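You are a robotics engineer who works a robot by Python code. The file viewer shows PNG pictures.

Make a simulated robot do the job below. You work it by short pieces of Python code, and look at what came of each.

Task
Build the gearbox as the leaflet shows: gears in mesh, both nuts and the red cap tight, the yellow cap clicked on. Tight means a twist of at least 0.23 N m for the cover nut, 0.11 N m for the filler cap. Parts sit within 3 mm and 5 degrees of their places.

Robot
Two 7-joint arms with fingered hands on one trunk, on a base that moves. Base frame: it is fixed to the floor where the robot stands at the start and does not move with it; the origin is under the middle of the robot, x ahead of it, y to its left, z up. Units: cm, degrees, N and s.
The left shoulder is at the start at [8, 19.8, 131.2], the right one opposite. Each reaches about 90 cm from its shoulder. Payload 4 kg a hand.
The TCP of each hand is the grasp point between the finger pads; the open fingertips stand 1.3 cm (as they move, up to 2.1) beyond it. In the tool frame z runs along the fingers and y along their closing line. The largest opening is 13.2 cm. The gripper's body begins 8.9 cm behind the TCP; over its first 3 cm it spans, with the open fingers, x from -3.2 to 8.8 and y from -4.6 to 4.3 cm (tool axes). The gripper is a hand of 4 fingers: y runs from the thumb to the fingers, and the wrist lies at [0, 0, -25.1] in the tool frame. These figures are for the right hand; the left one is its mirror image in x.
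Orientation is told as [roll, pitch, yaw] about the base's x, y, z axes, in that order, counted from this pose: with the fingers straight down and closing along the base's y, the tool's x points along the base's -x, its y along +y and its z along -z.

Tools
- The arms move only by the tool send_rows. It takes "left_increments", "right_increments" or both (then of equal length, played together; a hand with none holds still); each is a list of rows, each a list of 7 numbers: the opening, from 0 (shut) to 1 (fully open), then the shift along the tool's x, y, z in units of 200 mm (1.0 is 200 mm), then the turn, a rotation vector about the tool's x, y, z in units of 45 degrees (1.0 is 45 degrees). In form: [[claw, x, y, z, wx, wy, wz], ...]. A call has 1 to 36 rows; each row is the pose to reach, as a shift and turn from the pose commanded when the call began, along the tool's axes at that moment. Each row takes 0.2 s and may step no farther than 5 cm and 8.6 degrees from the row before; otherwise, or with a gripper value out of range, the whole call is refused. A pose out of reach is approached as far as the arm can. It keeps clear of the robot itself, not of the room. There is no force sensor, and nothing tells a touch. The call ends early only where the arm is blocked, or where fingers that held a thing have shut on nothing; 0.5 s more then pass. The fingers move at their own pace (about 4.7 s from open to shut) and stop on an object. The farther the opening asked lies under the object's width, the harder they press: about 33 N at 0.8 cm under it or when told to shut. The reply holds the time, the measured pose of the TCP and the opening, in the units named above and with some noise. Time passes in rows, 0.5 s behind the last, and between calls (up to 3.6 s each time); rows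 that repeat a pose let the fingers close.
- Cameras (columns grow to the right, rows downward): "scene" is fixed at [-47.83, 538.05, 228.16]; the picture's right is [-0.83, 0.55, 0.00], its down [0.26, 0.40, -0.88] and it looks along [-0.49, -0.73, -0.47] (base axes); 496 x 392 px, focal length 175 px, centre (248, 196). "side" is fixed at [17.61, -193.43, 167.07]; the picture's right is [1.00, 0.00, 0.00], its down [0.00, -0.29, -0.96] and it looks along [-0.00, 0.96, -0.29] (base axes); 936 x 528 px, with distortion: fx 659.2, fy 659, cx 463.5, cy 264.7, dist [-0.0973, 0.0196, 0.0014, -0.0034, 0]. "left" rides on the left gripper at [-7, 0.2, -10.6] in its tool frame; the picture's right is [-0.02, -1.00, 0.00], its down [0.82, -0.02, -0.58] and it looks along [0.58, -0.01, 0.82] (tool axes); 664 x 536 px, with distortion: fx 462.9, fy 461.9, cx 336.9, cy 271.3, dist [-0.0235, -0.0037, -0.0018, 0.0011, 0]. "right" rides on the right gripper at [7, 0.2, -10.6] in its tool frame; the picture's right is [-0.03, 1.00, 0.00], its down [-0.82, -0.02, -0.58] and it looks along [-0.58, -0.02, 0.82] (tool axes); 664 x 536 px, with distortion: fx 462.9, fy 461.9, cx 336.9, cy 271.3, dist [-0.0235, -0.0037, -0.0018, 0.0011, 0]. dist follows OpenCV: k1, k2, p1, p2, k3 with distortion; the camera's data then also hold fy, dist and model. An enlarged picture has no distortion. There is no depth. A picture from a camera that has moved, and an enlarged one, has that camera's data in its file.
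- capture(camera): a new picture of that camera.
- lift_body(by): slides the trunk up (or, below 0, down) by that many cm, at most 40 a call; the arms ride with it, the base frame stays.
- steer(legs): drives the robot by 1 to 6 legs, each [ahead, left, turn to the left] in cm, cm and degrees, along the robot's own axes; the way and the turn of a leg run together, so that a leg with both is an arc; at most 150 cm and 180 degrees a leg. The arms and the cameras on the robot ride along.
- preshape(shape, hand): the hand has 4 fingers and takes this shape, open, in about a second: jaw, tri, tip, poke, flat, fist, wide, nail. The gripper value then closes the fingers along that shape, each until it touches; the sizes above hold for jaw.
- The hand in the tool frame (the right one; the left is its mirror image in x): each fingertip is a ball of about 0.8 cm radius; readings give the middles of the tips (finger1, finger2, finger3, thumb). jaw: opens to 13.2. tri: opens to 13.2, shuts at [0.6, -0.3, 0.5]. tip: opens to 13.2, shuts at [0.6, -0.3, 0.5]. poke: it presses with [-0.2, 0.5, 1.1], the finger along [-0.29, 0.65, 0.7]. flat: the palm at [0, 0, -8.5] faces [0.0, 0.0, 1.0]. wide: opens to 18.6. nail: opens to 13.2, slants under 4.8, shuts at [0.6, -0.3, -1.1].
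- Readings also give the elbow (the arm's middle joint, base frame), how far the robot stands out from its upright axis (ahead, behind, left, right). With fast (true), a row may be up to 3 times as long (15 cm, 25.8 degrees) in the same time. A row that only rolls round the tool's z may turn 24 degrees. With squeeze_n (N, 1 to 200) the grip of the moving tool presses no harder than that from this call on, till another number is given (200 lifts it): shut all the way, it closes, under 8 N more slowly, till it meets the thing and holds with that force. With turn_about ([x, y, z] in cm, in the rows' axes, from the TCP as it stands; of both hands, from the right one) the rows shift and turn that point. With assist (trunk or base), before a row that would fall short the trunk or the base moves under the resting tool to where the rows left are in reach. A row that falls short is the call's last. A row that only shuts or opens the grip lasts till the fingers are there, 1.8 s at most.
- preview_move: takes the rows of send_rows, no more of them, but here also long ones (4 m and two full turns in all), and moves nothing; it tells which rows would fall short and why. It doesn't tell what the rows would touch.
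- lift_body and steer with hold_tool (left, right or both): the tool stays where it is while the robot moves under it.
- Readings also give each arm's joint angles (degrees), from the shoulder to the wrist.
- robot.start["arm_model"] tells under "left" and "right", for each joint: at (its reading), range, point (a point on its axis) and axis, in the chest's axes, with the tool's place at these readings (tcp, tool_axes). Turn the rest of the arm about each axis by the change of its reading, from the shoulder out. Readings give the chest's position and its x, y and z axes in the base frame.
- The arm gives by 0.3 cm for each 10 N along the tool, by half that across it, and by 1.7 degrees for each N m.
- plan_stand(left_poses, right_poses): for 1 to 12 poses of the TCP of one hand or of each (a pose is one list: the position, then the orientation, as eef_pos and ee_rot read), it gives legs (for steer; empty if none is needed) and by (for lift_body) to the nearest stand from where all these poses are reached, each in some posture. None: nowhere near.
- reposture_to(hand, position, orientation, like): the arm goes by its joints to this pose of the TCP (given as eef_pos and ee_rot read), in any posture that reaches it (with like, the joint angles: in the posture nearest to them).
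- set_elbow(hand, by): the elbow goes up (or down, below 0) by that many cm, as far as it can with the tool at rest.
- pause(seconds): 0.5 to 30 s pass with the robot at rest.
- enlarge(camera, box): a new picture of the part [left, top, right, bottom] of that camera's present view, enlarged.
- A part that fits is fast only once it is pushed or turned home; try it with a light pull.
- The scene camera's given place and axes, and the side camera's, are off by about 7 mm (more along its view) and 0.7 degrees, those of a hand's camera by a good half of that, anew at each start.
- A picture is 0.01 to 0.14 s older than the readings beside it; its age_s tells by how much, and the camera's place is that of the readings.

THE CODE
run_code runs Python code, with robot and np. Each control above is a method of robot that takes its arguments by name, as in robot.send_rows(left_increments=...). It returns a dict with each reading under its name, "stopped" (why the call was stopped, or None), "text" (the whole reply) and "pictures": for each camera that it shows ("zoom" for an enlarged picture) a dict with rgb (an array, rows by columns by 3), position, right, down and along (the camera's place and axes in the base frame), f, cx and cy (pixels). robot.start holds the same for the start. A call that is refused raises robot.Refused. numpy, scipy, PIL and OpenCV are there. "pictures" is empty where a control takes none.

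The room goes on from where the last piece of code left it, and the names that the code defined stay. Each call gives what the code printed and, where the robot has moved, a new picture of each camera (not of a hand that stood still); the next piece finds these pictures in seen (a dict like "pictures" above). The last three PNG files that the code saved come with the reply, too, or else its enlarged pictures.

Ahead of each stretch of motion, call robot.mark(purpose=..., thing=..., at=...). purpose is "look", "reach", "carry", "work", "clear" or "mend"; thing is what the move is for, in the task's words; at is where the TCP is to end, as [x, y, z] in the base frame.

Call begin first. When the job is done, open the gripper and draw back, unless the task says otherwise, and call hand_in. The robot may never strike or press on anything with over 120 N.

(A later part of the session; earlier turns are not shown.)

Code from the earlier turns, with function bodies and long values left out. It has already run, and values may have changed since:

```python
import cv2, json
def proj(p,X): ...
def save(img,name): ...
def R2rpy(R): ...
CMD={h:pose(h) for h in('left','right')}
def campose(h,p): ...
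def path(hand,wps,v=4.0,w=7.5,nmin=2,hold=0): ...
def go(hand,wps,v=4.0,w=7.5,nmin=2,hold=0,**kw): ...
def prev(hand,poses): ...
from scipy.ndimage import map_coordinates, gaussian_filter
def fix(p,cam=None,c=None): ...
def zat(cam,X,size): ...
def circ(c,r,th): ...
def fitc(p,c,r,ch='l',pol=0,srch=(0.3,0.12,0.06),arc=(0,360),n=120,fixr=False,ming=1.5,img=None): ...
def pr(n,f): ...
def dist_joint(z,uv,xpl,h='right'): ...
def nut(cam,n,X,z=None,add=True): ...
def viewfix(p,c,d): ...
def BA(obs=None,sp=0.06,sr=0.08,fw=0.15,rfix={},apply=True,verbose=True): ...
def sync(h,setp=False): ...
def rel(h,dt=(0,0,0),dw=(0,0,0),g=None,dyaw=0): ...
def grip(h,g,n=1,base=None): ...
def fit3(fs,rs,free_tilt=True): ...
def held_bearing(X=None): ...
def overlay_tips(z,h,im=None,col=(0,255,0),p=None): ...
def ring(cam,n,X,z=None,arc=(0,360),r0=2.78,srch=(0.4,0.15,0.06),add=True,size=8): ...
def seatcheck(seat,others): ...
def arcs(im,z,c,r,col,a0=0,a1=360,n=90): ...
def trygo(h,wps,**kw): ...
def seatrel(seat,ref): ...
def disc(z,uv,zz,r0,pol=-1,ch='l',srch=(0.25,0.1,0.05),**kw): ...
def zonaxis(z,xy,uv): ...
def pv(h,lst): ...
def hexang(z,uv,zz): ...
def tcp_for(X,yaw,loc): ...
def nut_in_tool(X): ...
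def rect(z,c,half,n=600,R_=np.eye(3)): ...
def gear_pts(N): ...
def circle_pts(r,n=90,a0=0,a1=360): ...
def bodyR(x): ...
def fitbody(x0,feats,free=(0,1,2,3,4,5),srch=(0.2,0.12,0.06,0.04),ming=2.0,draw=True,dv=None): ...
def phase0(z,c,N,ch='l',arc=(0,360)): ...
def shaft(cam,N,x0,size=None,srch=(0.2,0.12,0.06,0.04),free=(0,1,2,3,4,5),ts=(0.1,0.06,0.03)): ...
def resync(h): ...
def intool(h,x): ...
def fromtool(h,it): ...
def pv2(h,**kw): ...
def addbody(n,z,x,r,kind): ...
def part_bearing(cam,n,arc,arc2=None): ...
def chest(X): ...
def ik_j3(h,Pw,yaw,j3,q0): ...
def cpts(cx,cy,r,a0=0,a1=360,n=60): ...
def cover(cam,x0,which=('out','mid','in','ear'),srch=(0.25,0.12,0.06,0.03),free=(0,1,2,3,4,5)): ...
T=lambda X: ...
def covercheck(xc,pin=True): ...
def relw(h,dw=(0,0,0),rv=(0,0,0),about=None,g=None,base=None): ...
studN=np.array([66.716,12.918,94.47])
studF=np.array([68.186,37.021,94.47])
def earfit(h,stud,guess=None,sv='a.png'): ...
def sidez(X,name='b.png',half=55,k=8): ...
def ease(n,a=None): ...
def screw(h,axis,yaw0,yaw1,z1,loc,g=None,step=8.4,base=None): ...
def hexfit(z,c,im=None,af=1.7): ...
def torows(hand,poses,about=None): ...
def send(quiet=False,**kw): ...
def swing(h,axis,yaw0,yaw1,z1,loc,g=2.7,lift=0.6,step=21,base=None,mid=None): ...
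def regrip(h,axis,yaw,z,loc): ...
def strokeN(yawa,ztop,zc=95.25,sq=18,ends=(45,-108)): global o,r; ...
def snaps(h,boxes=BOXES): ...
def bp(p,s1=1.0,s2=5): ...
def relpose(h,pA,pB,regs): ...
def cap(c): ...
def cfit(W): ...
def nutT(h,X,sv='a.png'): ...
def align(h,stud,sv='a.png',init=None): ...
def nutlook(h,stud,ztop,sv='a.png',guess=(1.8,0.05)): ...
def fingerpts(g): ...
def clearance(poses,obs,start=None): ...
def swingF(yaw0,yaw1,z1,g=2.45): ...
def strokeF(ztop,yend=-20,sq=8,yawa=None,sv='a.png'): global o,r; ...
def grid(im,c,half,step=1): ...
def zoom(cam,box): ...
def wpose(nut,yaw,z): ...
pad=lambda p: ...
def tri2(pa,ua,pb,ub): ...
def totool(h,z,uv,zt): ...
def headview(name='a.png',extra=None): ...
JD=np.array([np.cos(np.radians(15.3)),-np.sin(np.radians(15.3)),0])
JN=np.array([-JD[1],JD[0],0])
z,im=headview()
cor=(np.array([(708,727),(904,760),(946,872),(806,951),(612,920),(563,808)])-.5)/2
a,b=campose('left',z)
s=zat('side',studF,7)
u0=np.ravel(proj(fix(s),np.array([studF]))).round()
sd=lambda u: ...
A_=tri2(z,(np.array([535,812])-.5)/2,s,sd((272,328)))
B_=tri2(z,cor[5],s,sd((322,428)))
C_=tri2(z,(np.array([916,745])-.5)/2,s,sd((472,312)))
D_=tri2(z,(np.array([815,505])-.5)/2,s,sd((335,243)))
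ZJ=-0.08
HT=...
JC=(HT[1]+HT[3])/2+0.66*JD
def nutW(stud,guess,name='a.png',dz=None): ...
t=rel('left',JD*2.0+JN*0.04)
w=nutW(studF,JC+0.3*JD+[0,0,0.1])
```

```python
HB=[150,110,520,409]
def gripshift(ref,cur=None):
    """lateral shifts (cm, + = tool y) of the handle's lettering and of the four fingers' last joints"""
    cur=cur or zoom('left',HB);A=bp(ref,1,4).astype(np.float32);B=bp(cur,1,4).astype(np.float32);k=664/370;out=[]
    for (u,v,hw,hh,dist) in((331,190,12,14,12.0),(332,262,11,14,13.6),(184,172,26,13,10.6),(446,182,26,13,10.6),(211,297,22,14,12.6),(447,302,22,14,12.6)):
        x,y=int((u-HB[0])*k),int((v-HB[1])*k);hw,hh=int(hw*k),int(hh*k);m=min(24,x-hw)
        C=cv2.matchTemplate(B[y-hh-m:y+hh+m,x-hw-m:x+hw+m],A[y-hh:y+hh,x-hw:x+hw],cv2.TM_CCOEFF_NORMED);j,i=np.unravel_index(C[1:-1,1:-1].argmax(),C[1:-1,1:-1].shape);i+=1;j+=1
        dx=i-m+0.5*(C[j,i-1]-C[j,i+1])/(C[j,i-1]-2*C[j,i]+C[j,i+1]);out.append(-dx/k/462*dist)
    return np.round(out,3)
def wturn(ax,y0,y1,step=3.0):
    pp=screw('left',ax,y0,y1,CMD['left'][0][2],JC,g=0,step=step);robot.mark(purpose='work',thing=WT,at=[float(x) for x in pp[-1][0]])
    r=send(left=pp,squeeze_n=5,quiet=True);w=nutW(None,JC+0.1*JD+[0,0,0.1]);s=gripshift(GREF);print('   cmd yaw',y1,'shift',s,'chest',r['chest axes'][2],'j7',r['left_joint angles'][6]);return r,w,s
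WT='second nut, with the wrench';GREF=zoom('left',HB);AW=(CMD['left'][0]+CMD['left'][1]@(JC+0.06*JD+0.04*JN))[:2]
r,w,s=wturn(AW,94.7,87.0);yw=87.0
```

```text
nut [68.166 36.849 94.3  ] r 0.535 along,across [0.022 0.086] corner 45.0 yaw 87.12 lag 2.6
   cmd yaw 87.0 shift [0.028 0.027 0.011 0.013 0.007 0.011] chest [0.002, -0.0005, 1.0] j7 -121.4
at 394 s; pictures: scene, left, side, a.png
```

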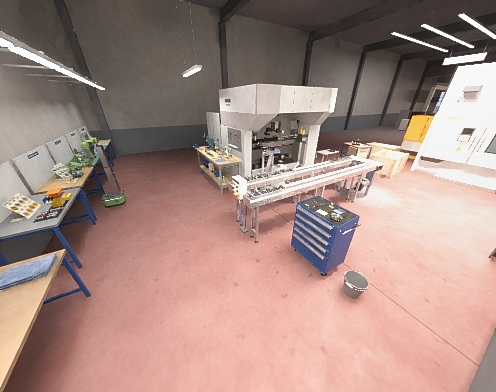

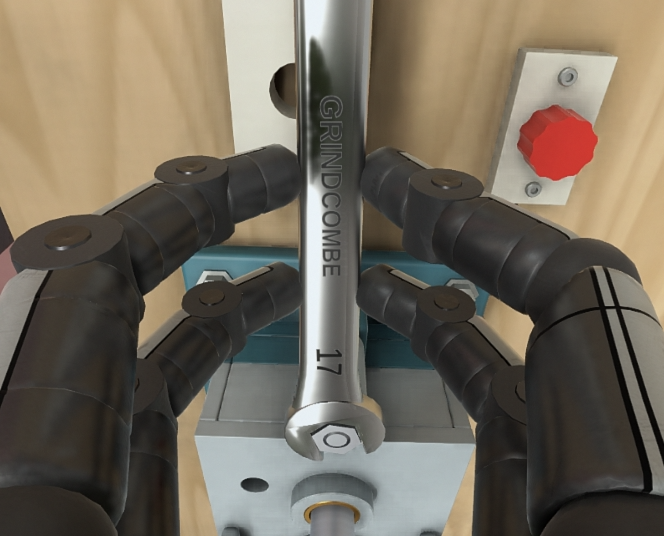

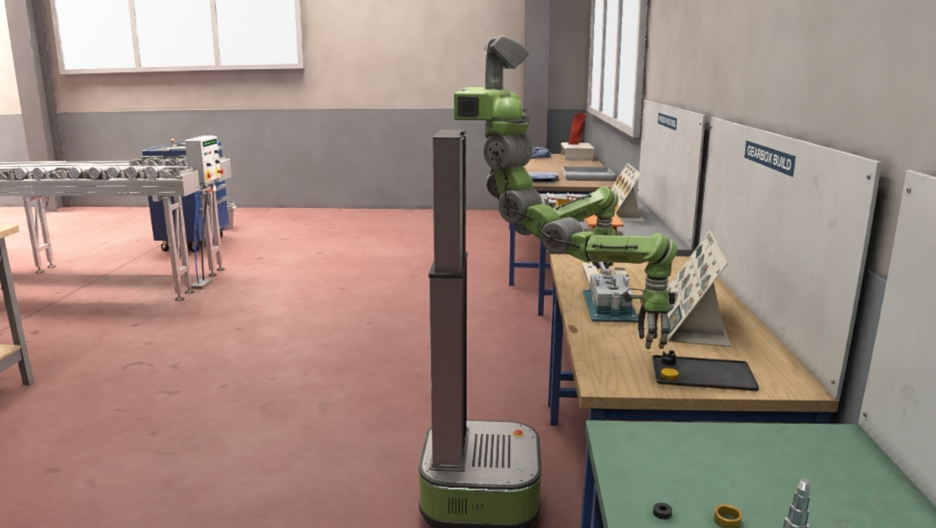

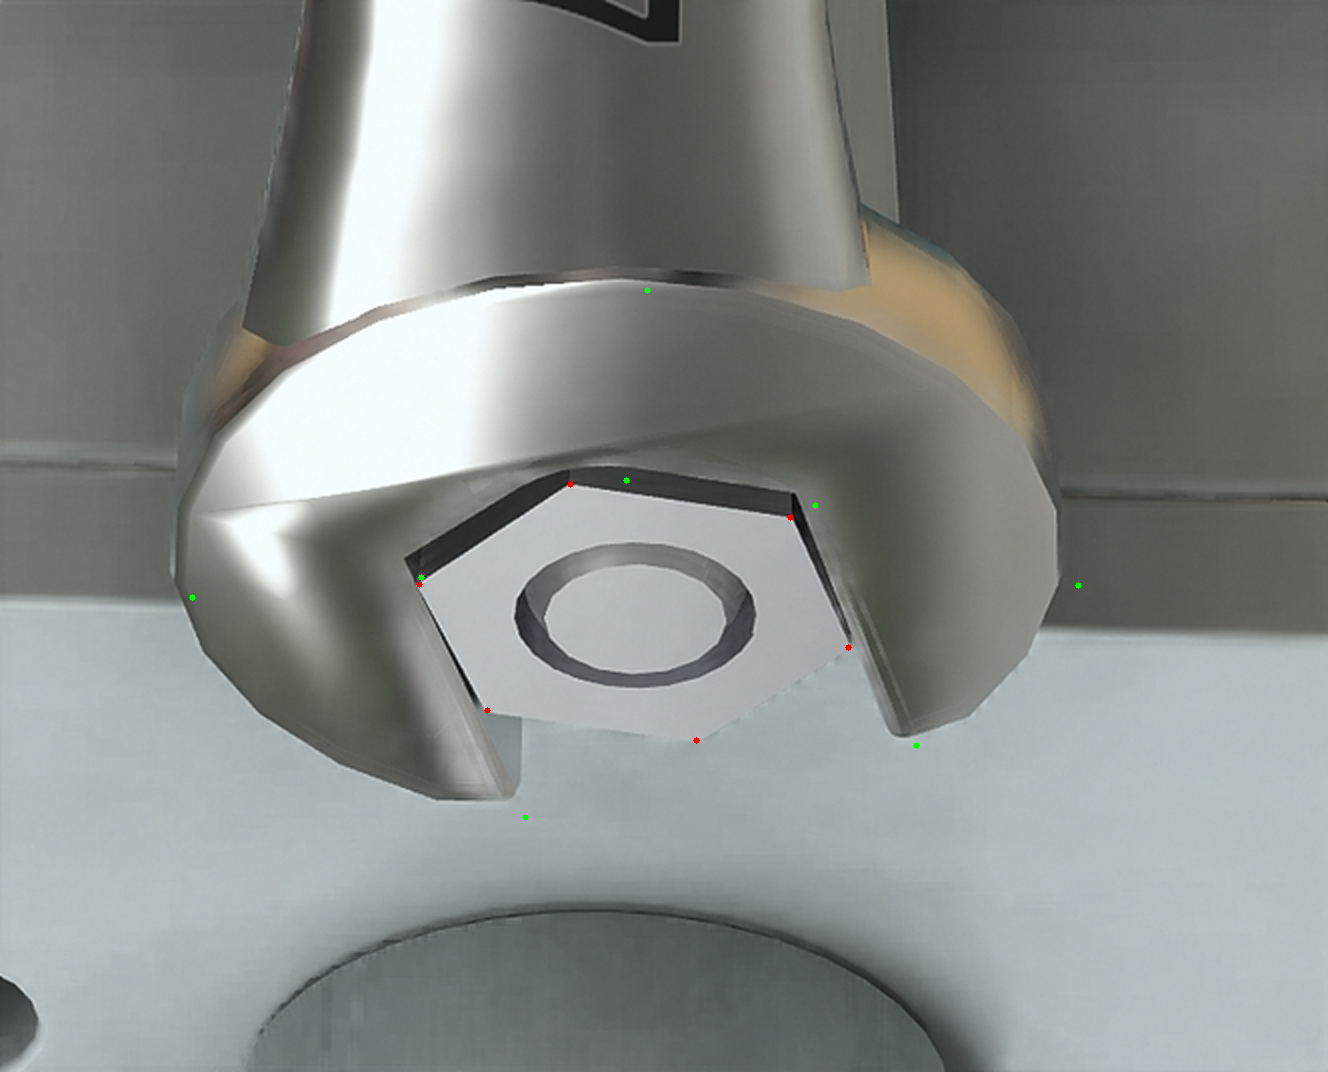

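```python
HIST=[(yw,w['ang'],s)]
while yw>62:
    d=5 if s[0]<0.06 else 3
    r,w,s=wturn(AW,yw,yw-d);yw-=d;HIST.append((yw,w['ang'],s))
    if r['stopped'] or s[0]>0.10 or abs((w['ang']-(w['yaw']+195.3)+30)%60-30)>4.5: break
sidez(studF,'b.png');
```

```text
nut [68.177 36.939 94.288] r 0.534 along,across [-0.012  0.015] corner 40.5 yaw 81.86 lag 3.3
   cmd yaw 82.0 shift [0.055 0.034 0.026 0.028 0.009 0.012] chest [0.0021, -0.0006, 1.0] j7 -126.3
nut [68.112 37.069 94.36 ] r 0.528 along,across [-0.144 -0.017] corner 36.0 yaw 77.25 lag 3.4
   cmd yaw 77.0 shift [0.071 0.048 0.041 0.043 0.015 0.02 ] chest [0.0021, -0.0005, 1.0] j7 -130.9
nut [68.176 37.061 94.481] r 0.530 along,across [-0.118 -0.067] corner 33.0 yaw 74.06 lag 3.6
   cmd yaw 74.0 shift [0.089 0.05  0.056 0.058 0.013 0.017] chest [0.0022, -0.0005, 1.0] j7 -134.3
nut [68.159 37.089 94.375] r 0.528 along,across [-0.146 -0.044] corner 30.5 yaw 71.26 lag 3.9
   cmd yaw 71.0 shift [0.095 0.061 0.06  0.063 0.016 0.021] chest [0.0021, -0.0007, 1.0] j7 -136.8
nut [68.032 36.861 94.32 ] r 0.536 along,across [0.018 0.011] corner 27.0 yaw 68.04 lag 3.7
   cmd yaw 68.0 shift [0.116 0.081 0.077 0.077 0.029 0.035] chest [0.002, -0.0003, 1.0] j7 -140.6
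at 398 s; pictures: scene, left, side, a.png, b.png
```

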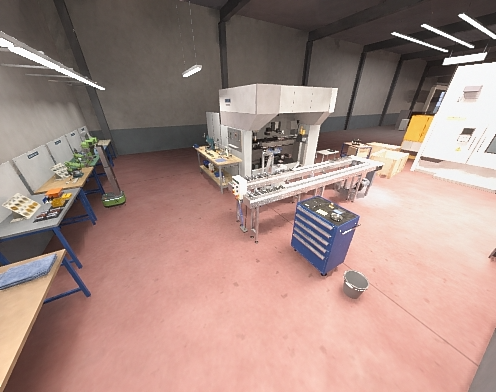

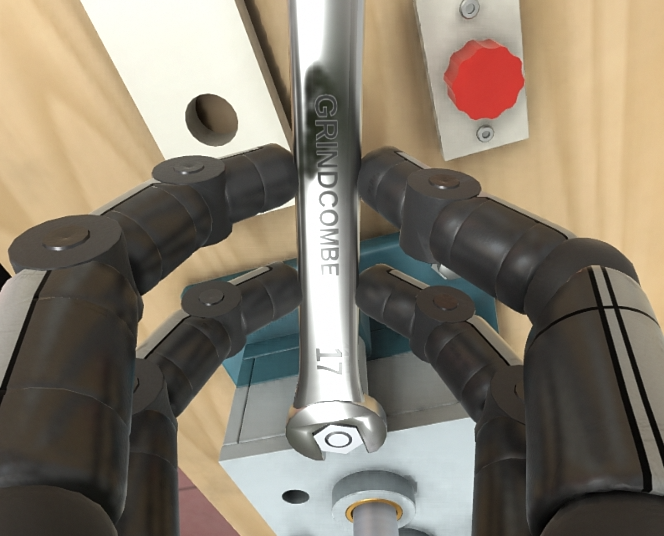

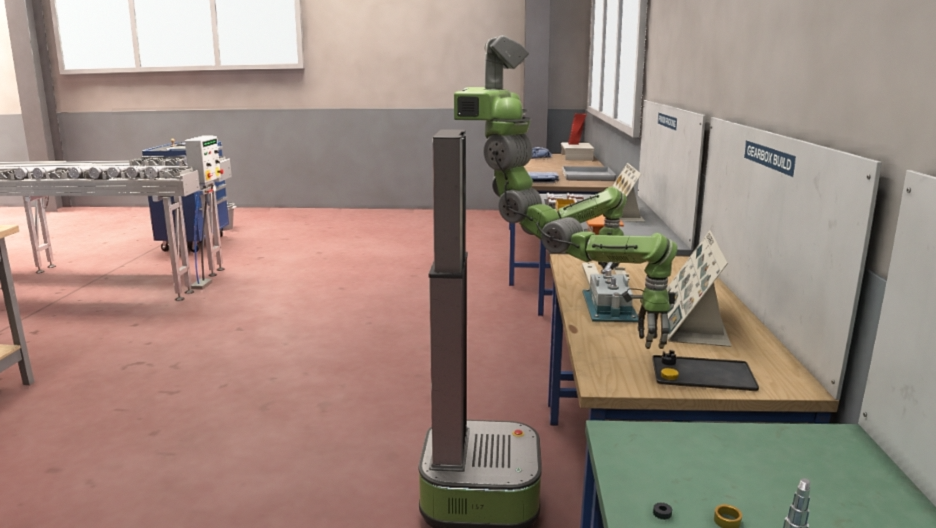

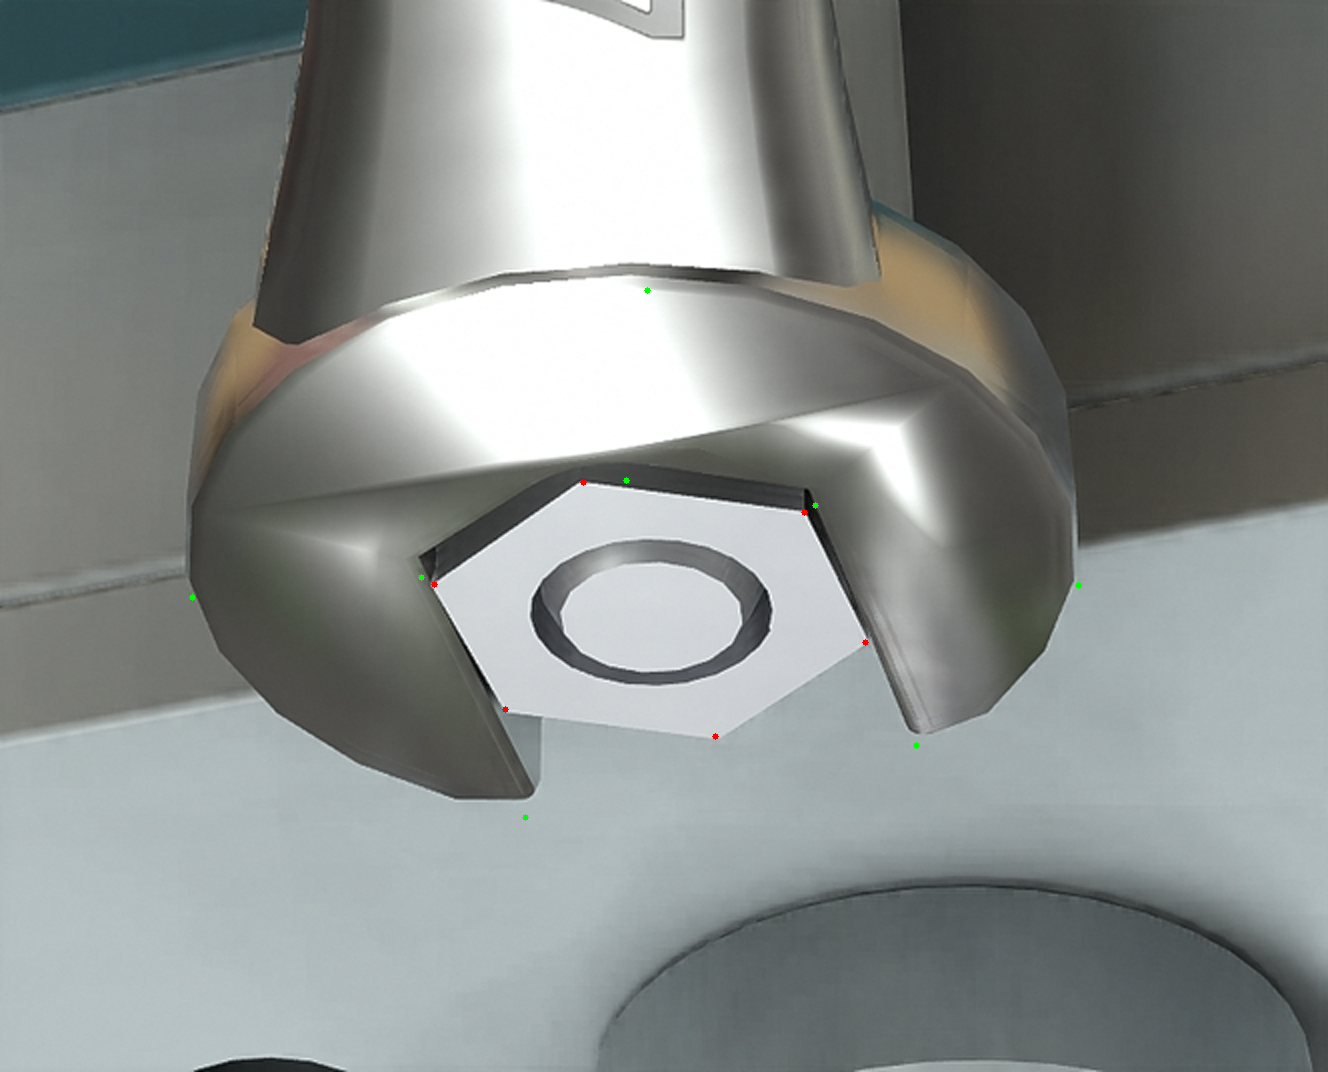

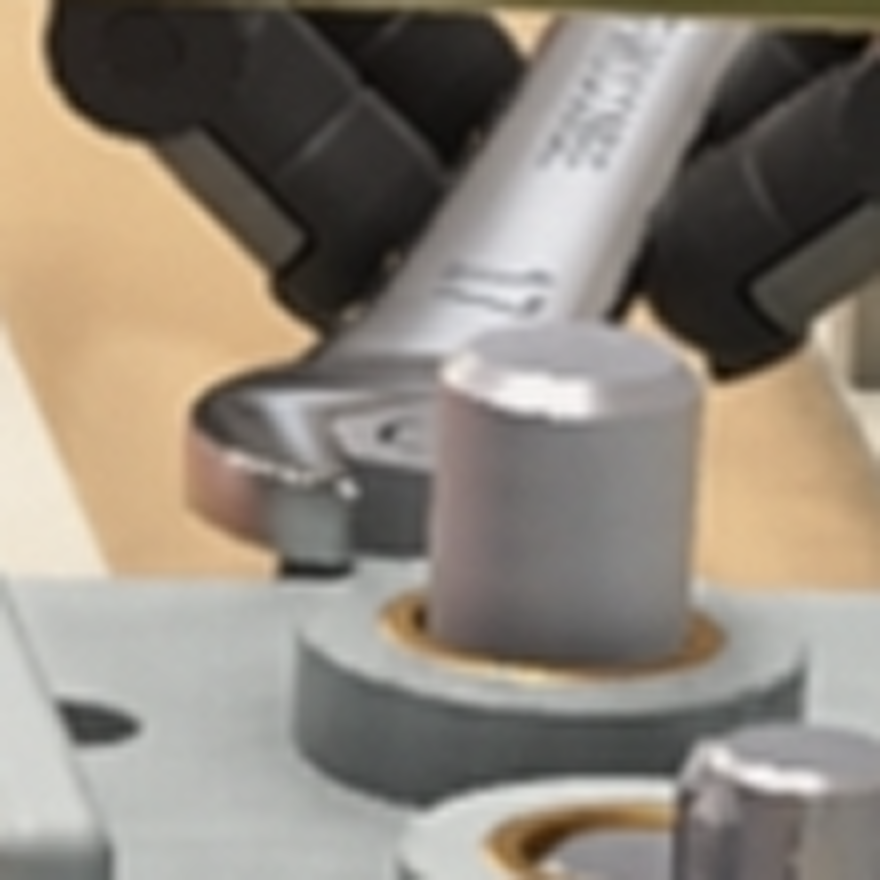

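```python
while yw>44:
    d=6 if s[0]<0.17 else 4
    if 'every row' not in robot.preview_move(left_increments=torows('left',screw('left',AW,yw,yw-d,CMD['left'][0][2],JC,g=0,step=3)))['text']: print('reach');break
    s0=s[0];r,w,s=wturn(AW,yw,yw-d);yw-=d;HIST.append((yw,w['ang'],s))
    if r['stopped'] or s[0]>0.24 or s[0]-s0>0.07: break
sidez(studF,'b.png');
```

```text
nut [68.081 37.021 94.354] r 0.535 along,across [ 0.01  -0.062] corner 22.0 yaw 62.17 lag 4.5
   cmd yaw 62.0 shift [0.148 0.094 0.102 0.097 0.029 0.034] chest [0.002, -0.0004, 1.0] j7 -146.2
nut [68.129 36.945 94.564] r 0.532 along,across [-0.06  -0.025] corner 15.5 yaw 55.98 lag 4.2
   cmd yaw 56.0 shift [0.173 0.124 0.12  0.114 0.05  0.06 ] chest [0.0018, -0.0007, 1.0] j7 -152.3
nut [68.143 37.11  94.413] r 0.532 along,across [-0.053 -0.12 ] corner 13.0 yaw 52.24 lag 5.5
   cmd yaw 52.0 shift [0.189 0.119 0.166 0.124 0.041 0.053] chest [0.0019, -0.0002, 1.0] j7 -155.6
nut [68.171 37.095 94.519] r 0.530 along,across [-0.145 -0.139] corner 9.0 yaw 48.43 lag 5.3
   cmd yaw 48.0 shift [0.205 0.13  0.169 0.126 0.047 0.055] chest [0.0019, -0.0002, 1.0] j7 -159.2
nut [68.118 36.967 94.419] r 0.533 along,across [-0.037 -0.132] corner 5.0 yaw 44.39 lag 5.3
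   cmd yaw 44.0 shift [0.246 0.16  0.185 0.157 0.06  0.068] chest [0.0017, 0.0, 1.0] j7 -163.5
at 402 s; pictures: scene, left, side, a.png, b.png
```

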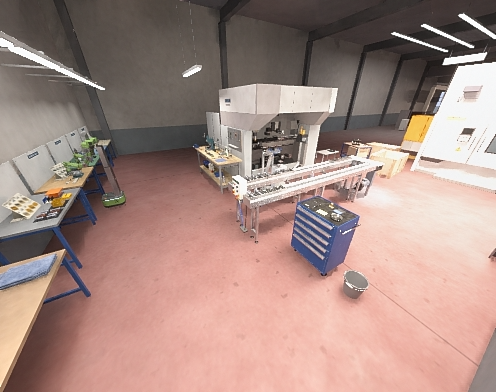

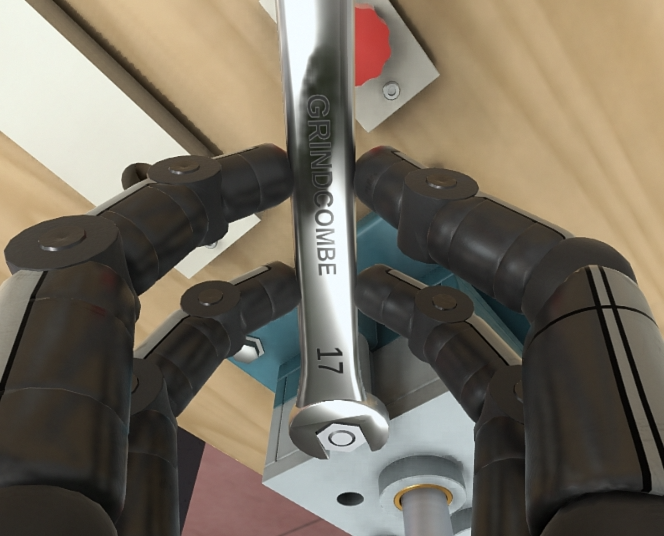

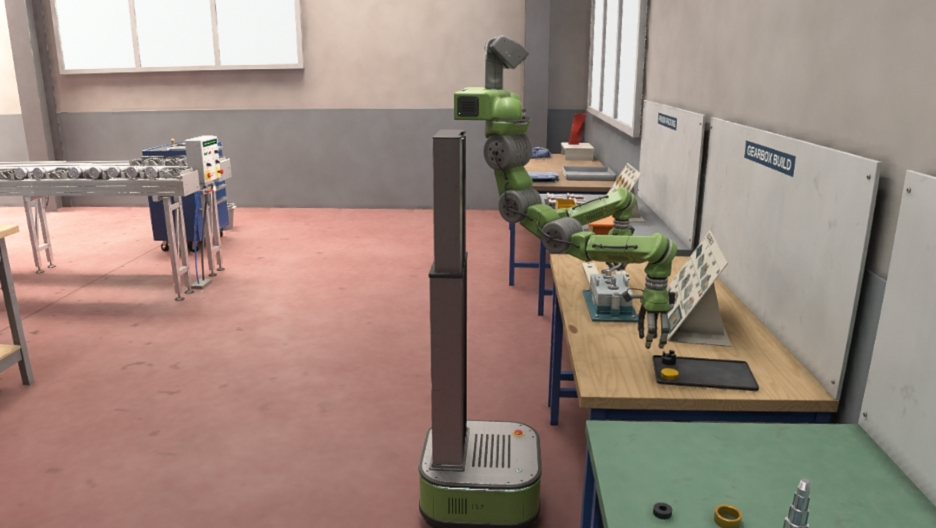

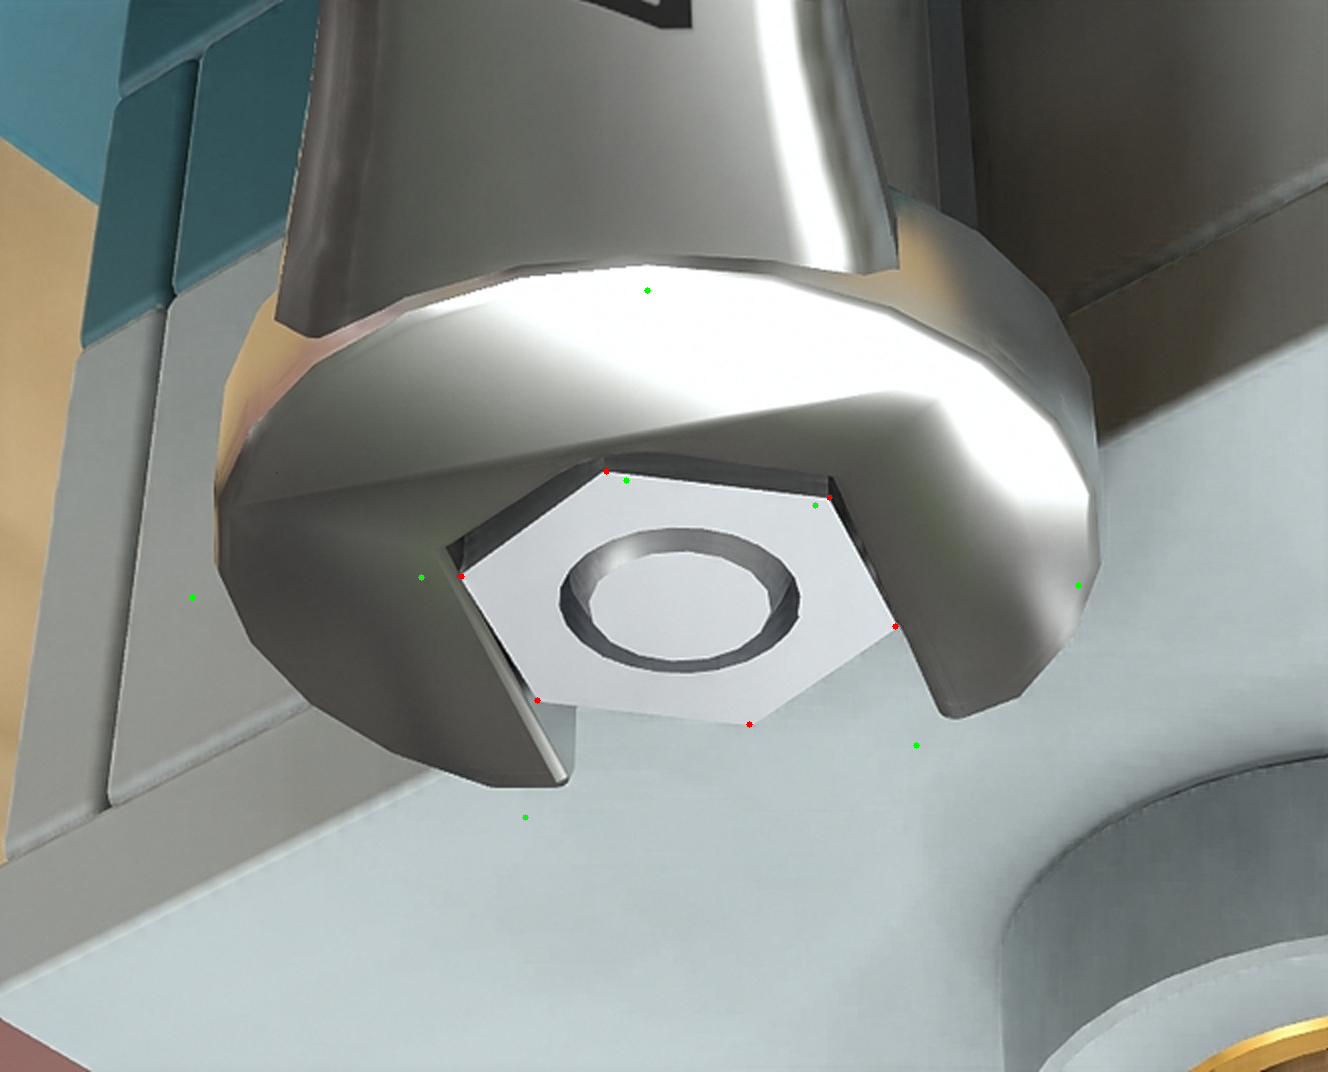

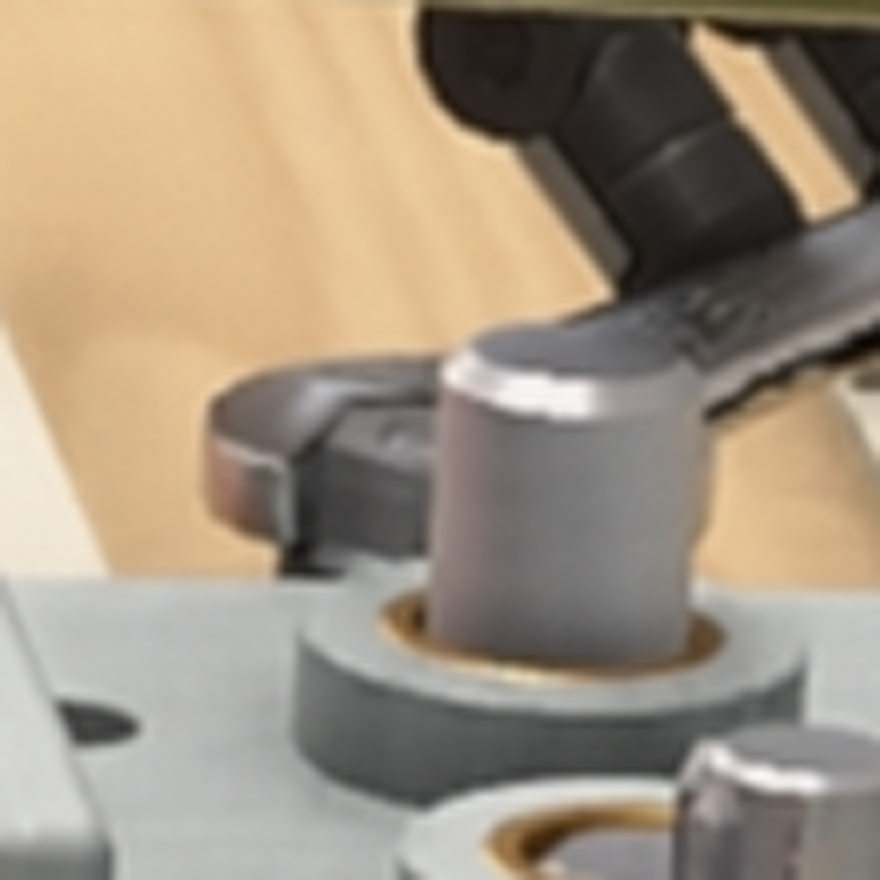

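```python
r,w,s=wturn(AW,yw,yw+4.5);yw+=4.5
t=rel('left',-JD*2.5+JN*np.clip(w['e'][1]-0.03,-.1,.1));robot.mark(purpose='carry',thing='wrench',at=[66.0,4.1,94.5])
r=go('left',[t],v=0.7,nmin=3,squeeze_n=5);z,im=headview();print(gripshift(GREF));sidez(studF,'b.png');
```

```text
nut [68.087 36.89  94.336] r 0.534 along,across [-0.05   0.125] corner 6.5 yaw 48.37 lag 2.8
   cmd yaw 48.5 shift [0.078 0.083 0.065 0.075 0.049 0.062] chest [0.0026, -0.0008, 1.0] j7 -159.7
t 404.6 stopped None chest [22.84, 27.47, 141.94] [0.0025, -0.0011, 1.0]
left [74.77, 45.74, 94.6] [0.1, 0.0, 48.4] w 1.24 q [2.4, 6.7, 21.7, 82.7, 57.1, -144.4, -163.1]
   cmd [74.745 46.071 94.4  ] [ 0.   0.  48.5] tips [[-1.88, 1.49, 0.58], [1.79, 1.43, 0.61], [1.74, -1.51, 0.52], [-1.75, -1.48, 0.58]]
[-0.019 -0.014 -0.005  0.022 -0.015  0.006]
at 405 s; pictures: scene, left, side, a.png, b.png
```

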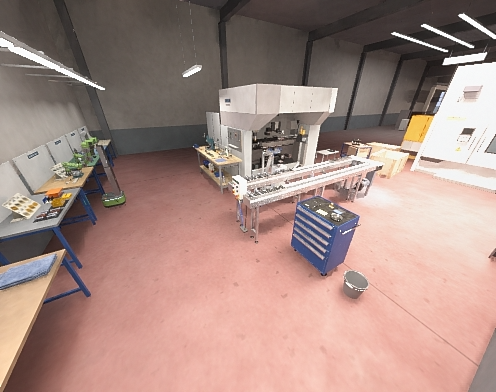

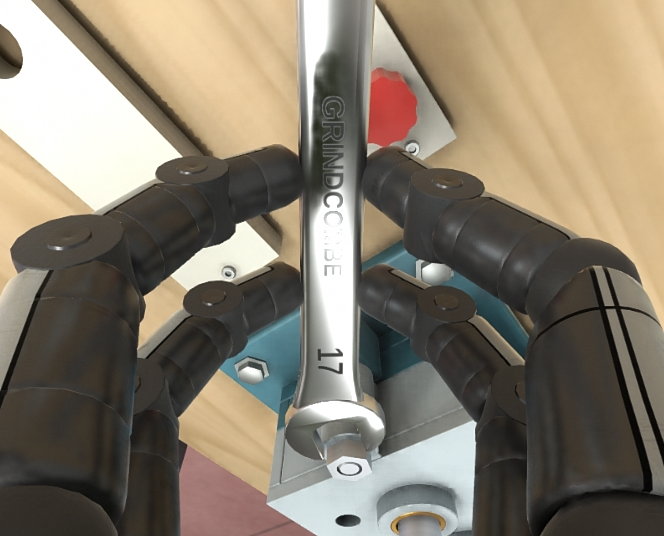

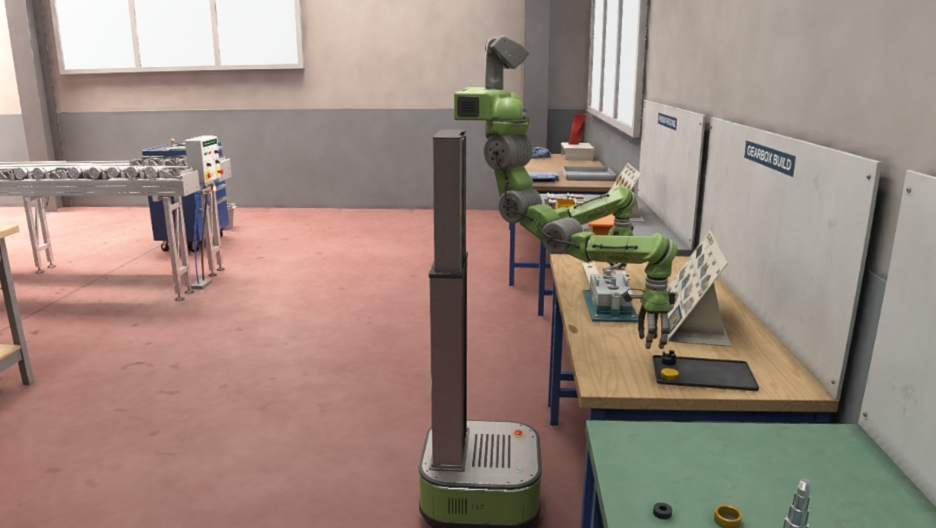

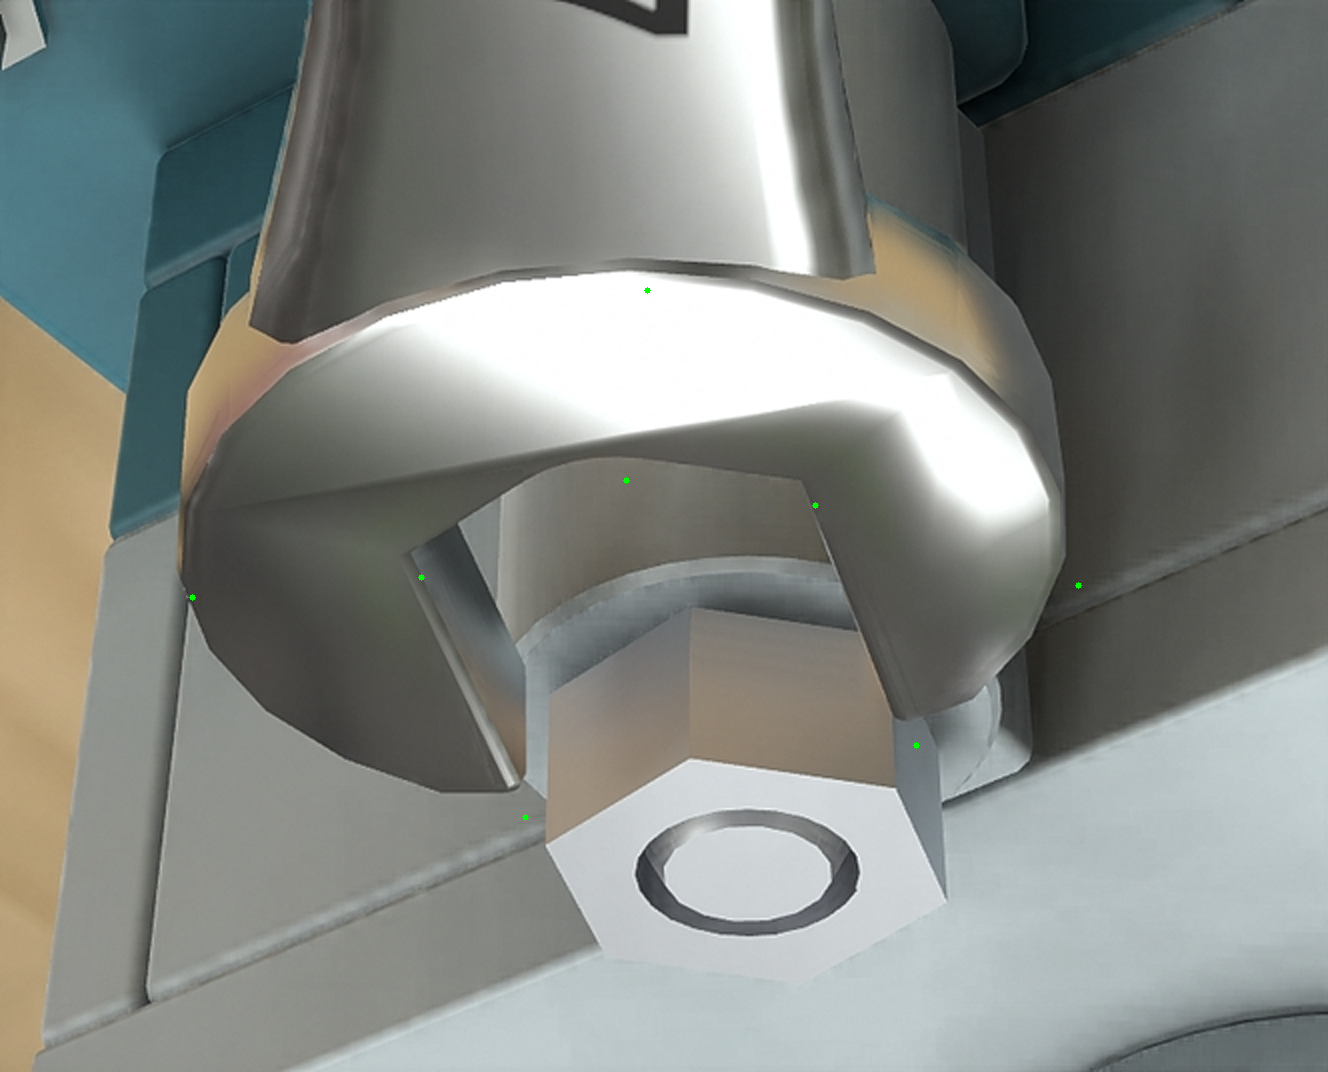

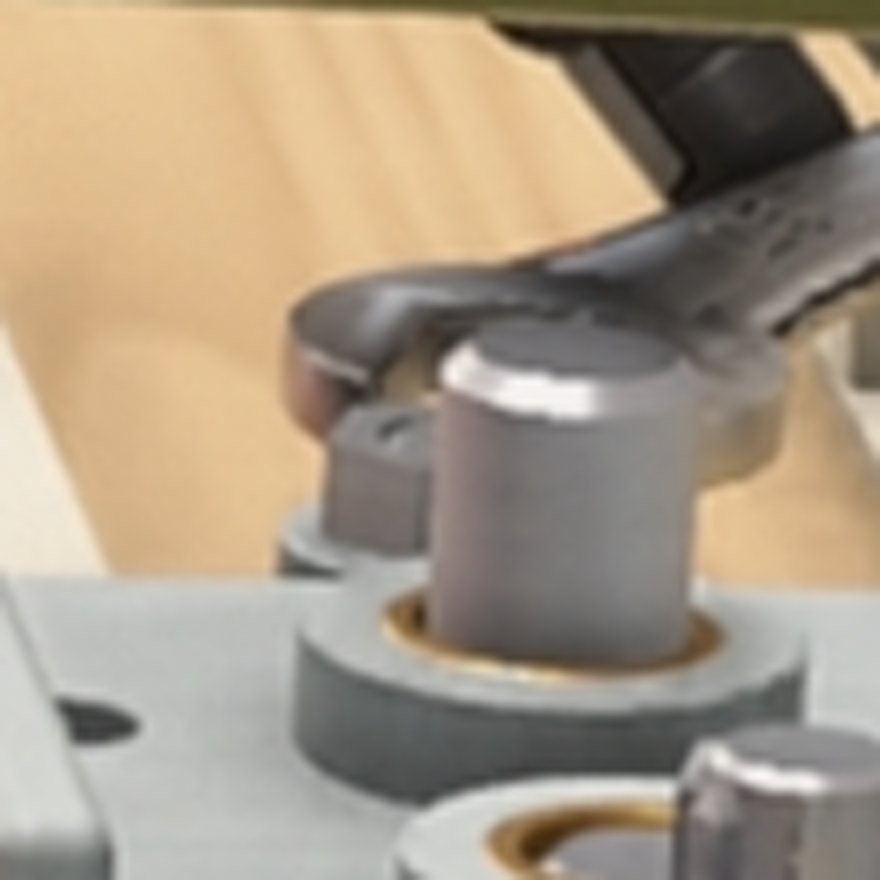

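```python
ZJ=0.06;HT=totool('left',z,(np.array([(513,788),(408,553),(612,457),(803,480),(903,718),(1066,560),(181,573),(634,268)])-.5)/2,ZJ);JC=(HT[1]+HT[3])/2+0.66*JD;print(JC,(HT[:5]-JC)@np.c_[JD,JN])
tg=tcp_for([66.75,12.85,94.8],265.0,JC+2.6*JD);p0=CMD['left'][0];print(tg)
wps=[(p0+[0.4,0.5,3.0],52,0),((75,41,100.3),80,0),((73,20,100.5),165,0),((68.3,4,100),235,0),(tg+[0.1,-0.3,2.2],260,0),(tg,265,0)]
pp=path('left',wps,v=3,w=7.7)
def wclear(pp):
    m={}
    L=np.c_[np.linspace(-12,10.5,46),np.zeros(46),np.full(46,0.9)]
    for p,R_,_ in pp:
        W=p+L@R_.T
        for k,c,rr,zt in(('in',[67.87,31.52],3,96.9),('out',[67.19,19.93],3,97.5),('tab',[72.5,24.6],5.5,96.2),('cover',[67.5,25],13,93.7)):
            i=np.linalg.norm(W[:,:2]-c,axis=1)<rr
            if i.any(): m[k]=min(m.get(k,99),round(W[i,2].min()-zt,1))
        m['leaf']=min(m.get('leaf',99),round((79.8+0.232*(np.minimum(W[:,1],35)+6.2)+0.7*(W[:,2]-85.2)-W[:,0]).min(),1))
    return m
print(len(pp),wclear(pp));q=prev('left',pp)
if 'every row is in reach' in q['text'] and min(wclear(pp).values())>1:
    r=send(left=pp,squeeze_n=5);a,b,_=sync('left');w=nutW(None,b.T@(np.array([66.75,12.85,94.46])-a));print(w['t']);sidez(studN,'b.png');
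```

```text
[ 8.923 -0.32   0.06 ] [[ 1.222  0.912]
 [-0.618  0.9  ]
 [-1.056 -0.136]
 [-0.702 -0.9  ]
 [ 1.119 -0.963]]
[66.756  1.375 94.86 ]
32 {'leaf': np.float64(12.1), 'cover': np.float64(3.9), 'tab': np.float64(3.2), 'in': np.float64(2.7), 'out': np.float64(2.1)}
32 rows every row is in reach
left fingertips at the last pose, as now bent (base frame): [[68.1, -0.6, 94.5], [68.4, 3.0, 94.5], [65.4, 3.2, 94.5], [65.2, -0.4, 94.4]]
t 412.2 stopped None chest [22.81, 27.23, 142.44] [0.0025, -0.0025, 1.0]
left [66.83, 1.37, 94.8] [0.0, -0.1, -95.0] w 1.23 q [-48.7, 36.0, 30.8, 19.9, 32.9, -104.6, 80.4]
   cmd [66.756  1.375 94.86 ] [  0.   0. -95.] tips [[-1.88, 1.49, 0.58], [1.79, 1.43, 0.61], [1.74, -1.51, 0.52], [-1.75, -1.48, 0.58]]
sync left cam [66.755  1.414 94.68 ] [  0.09   -0.083 -94.992] read [66.83  1.37 94.8 ] cam-cmd [-0.001  0.04  -0.18 ]
nut [66.711 12.664 94.46 ] r 0.525 along,across [ 2.384 -0.076] corner 40.0 yaw -94.99 lag -0.3
[11.203 -1.023  0.202]
at 412 s; pictures: scene, left, side, a.png, b.png
```

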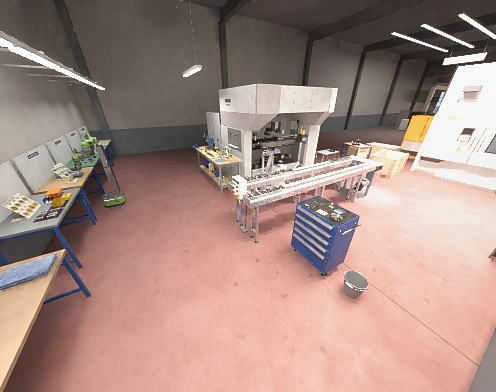

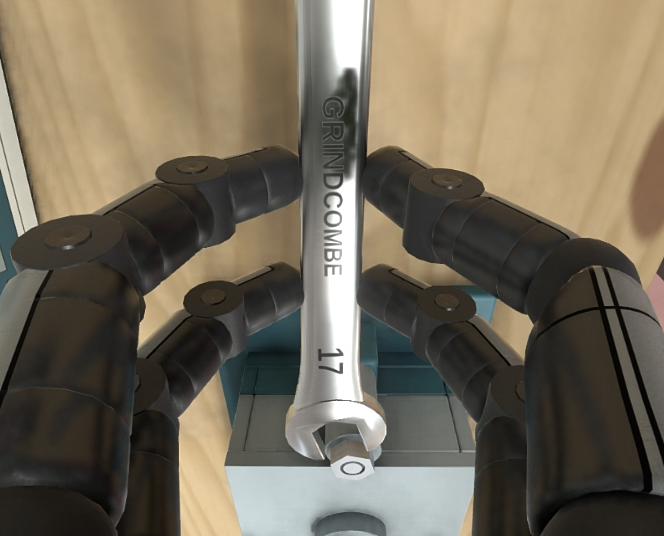

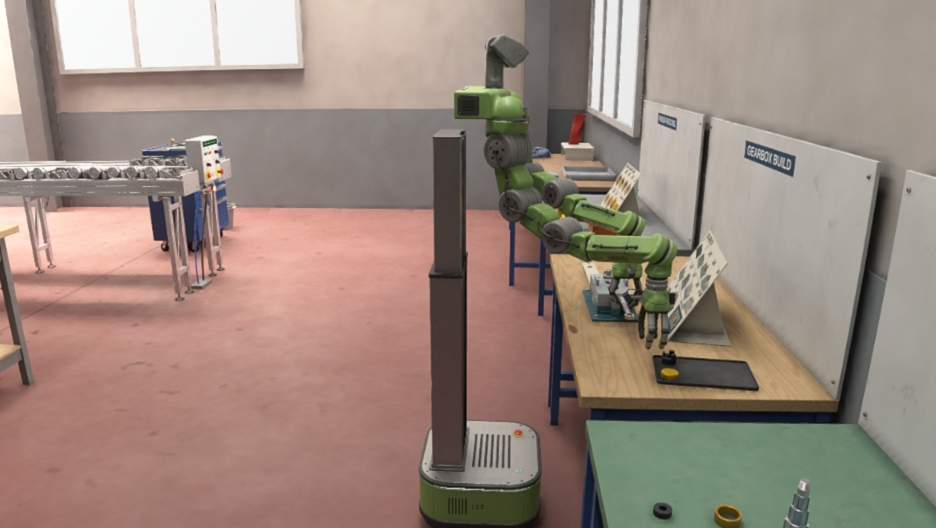

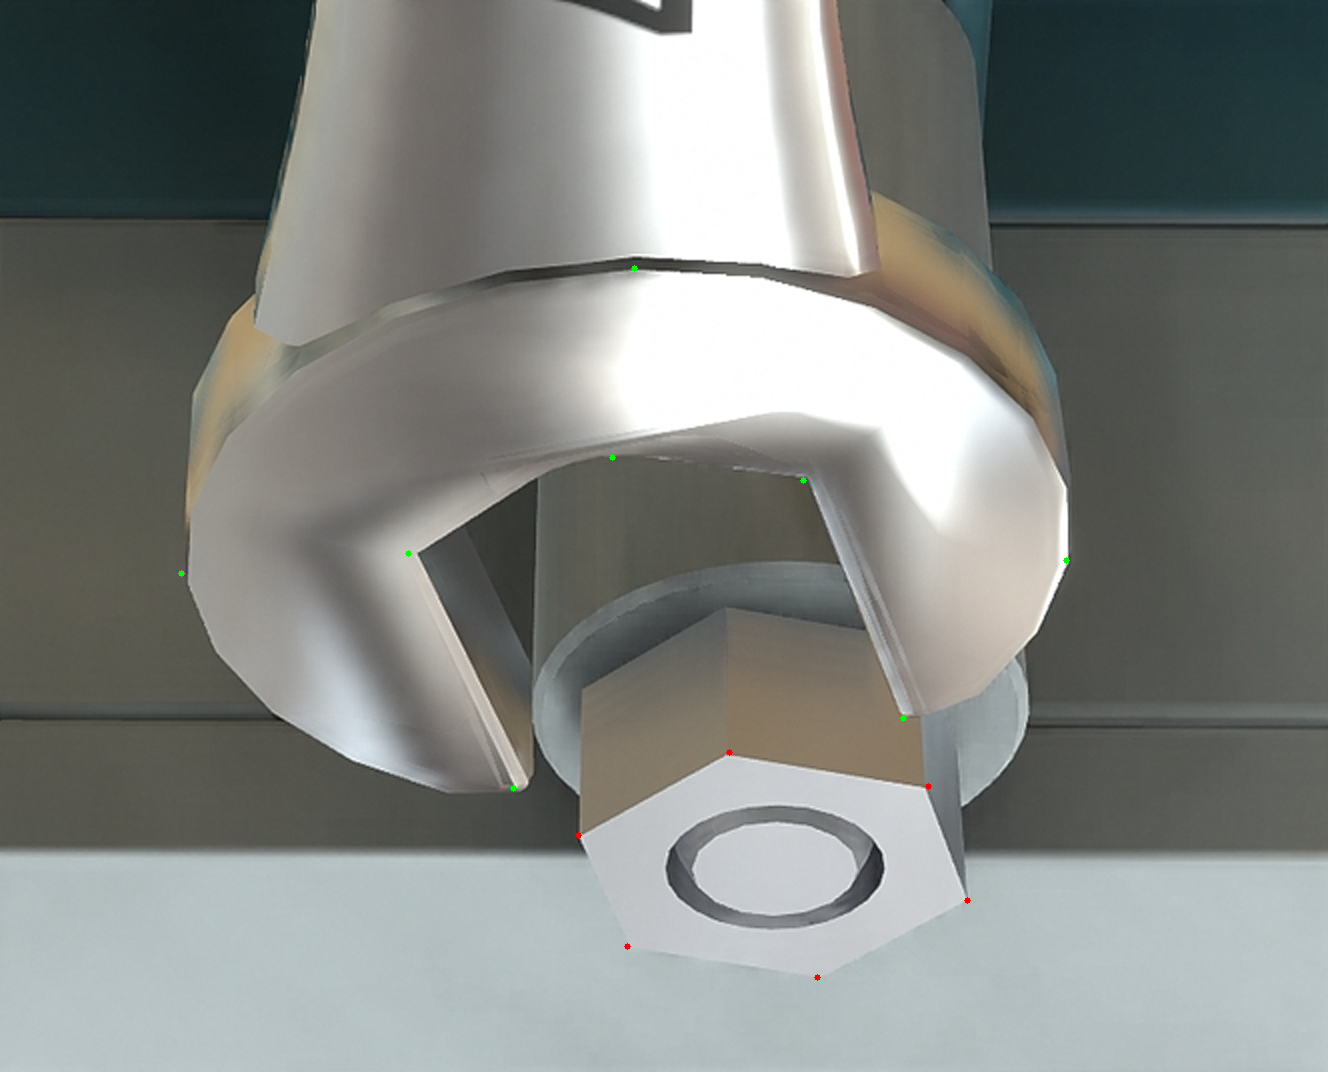

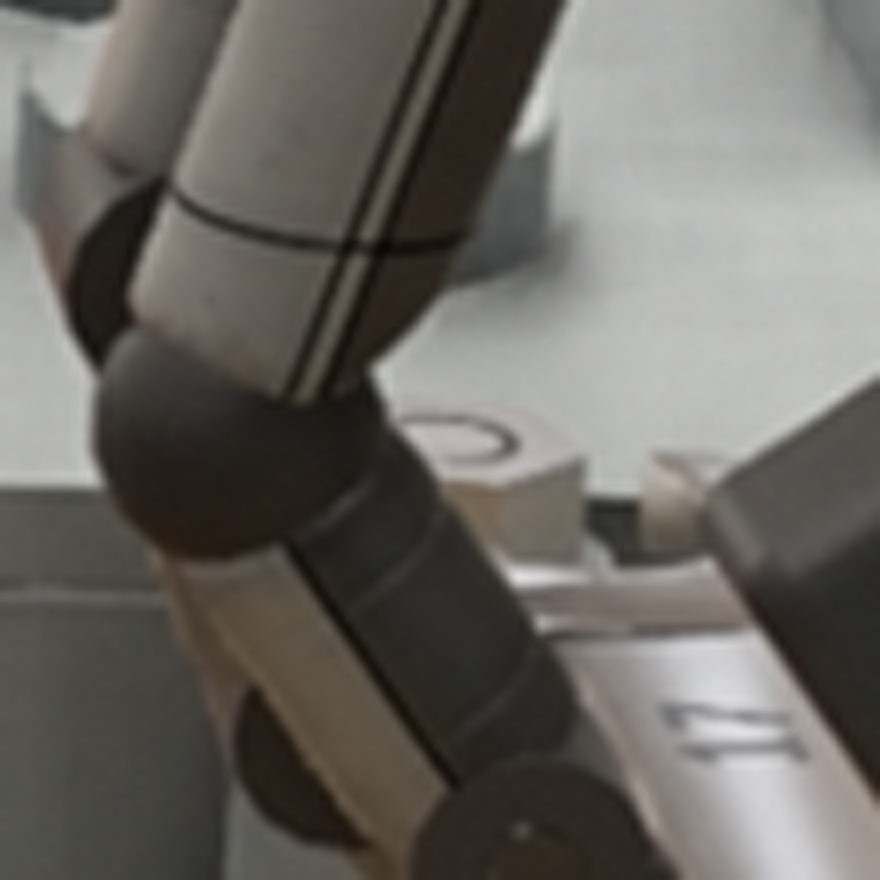

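```python
z=w['z'];s_=zat('side',studN,7);u0=np.ravel(proj(fix(s_),np.array([studN]))).round();sd=lambda u:u0-55+(np.array(u)+.5)/8-.5
A_=tri2(z,(np.array([528,785])-.5)/2,s_,sd((646,453)));B_=tri2(z,(np.array([579,835])-.5)/2,s_,sd((583,460)));dz=A_[2]-B_[2];print(A_,B_,dz)
HT[:,1]-=0.02;JC[1]-=0.02
Q=totool('left',z,proj(fix(z),w['c']),ZJ+dz)[0];e=(Q-JC)@np.c_[JD,JN];print(Q,e)
t=rel('left',JD*(e[0]-1.95)+JN*e[1]+[0,0,dz-0.08]);r=go('left',[t],v=0.4,nmin=3,squeeze_n=5)
w=nutW(None,JC+1.95*JD+[0,0,0.08]);sidez(studN,'b.png');
```

```text
[67.715 10.975 95.086] [67.574 12.155 94.608] 0.4780539826516872
[11.754 -1.056  0.538] [2.919 0.056]
t 413.4 stopped None chest [22.8, 27.23, 142.44] [0.0024, -0.0025, 1.0]
left [66.65, 2.36, 94.54] [0.0, -0.1, -95.0] w 1.34 q [-48.2, 32.1, 34.3, 21.3, 33.5, -105.9, 80.5]
   cmd [66.638  2.338 94.462] [  0.   0. -95.] tips [[-1.88, 1.49, 0.58], [1.79, 1.43, 0.61], [1.78, -1.48, 0.44], [-1.75, -1.48, 0.58]]
nut [66.85  13.044 94.286] r 0.538 along,across [1.71  0.022] corner 40.5 yaw -94.93 lag 0.1
at 413 s; pictures: scene, left, side, a.png, b.png
```

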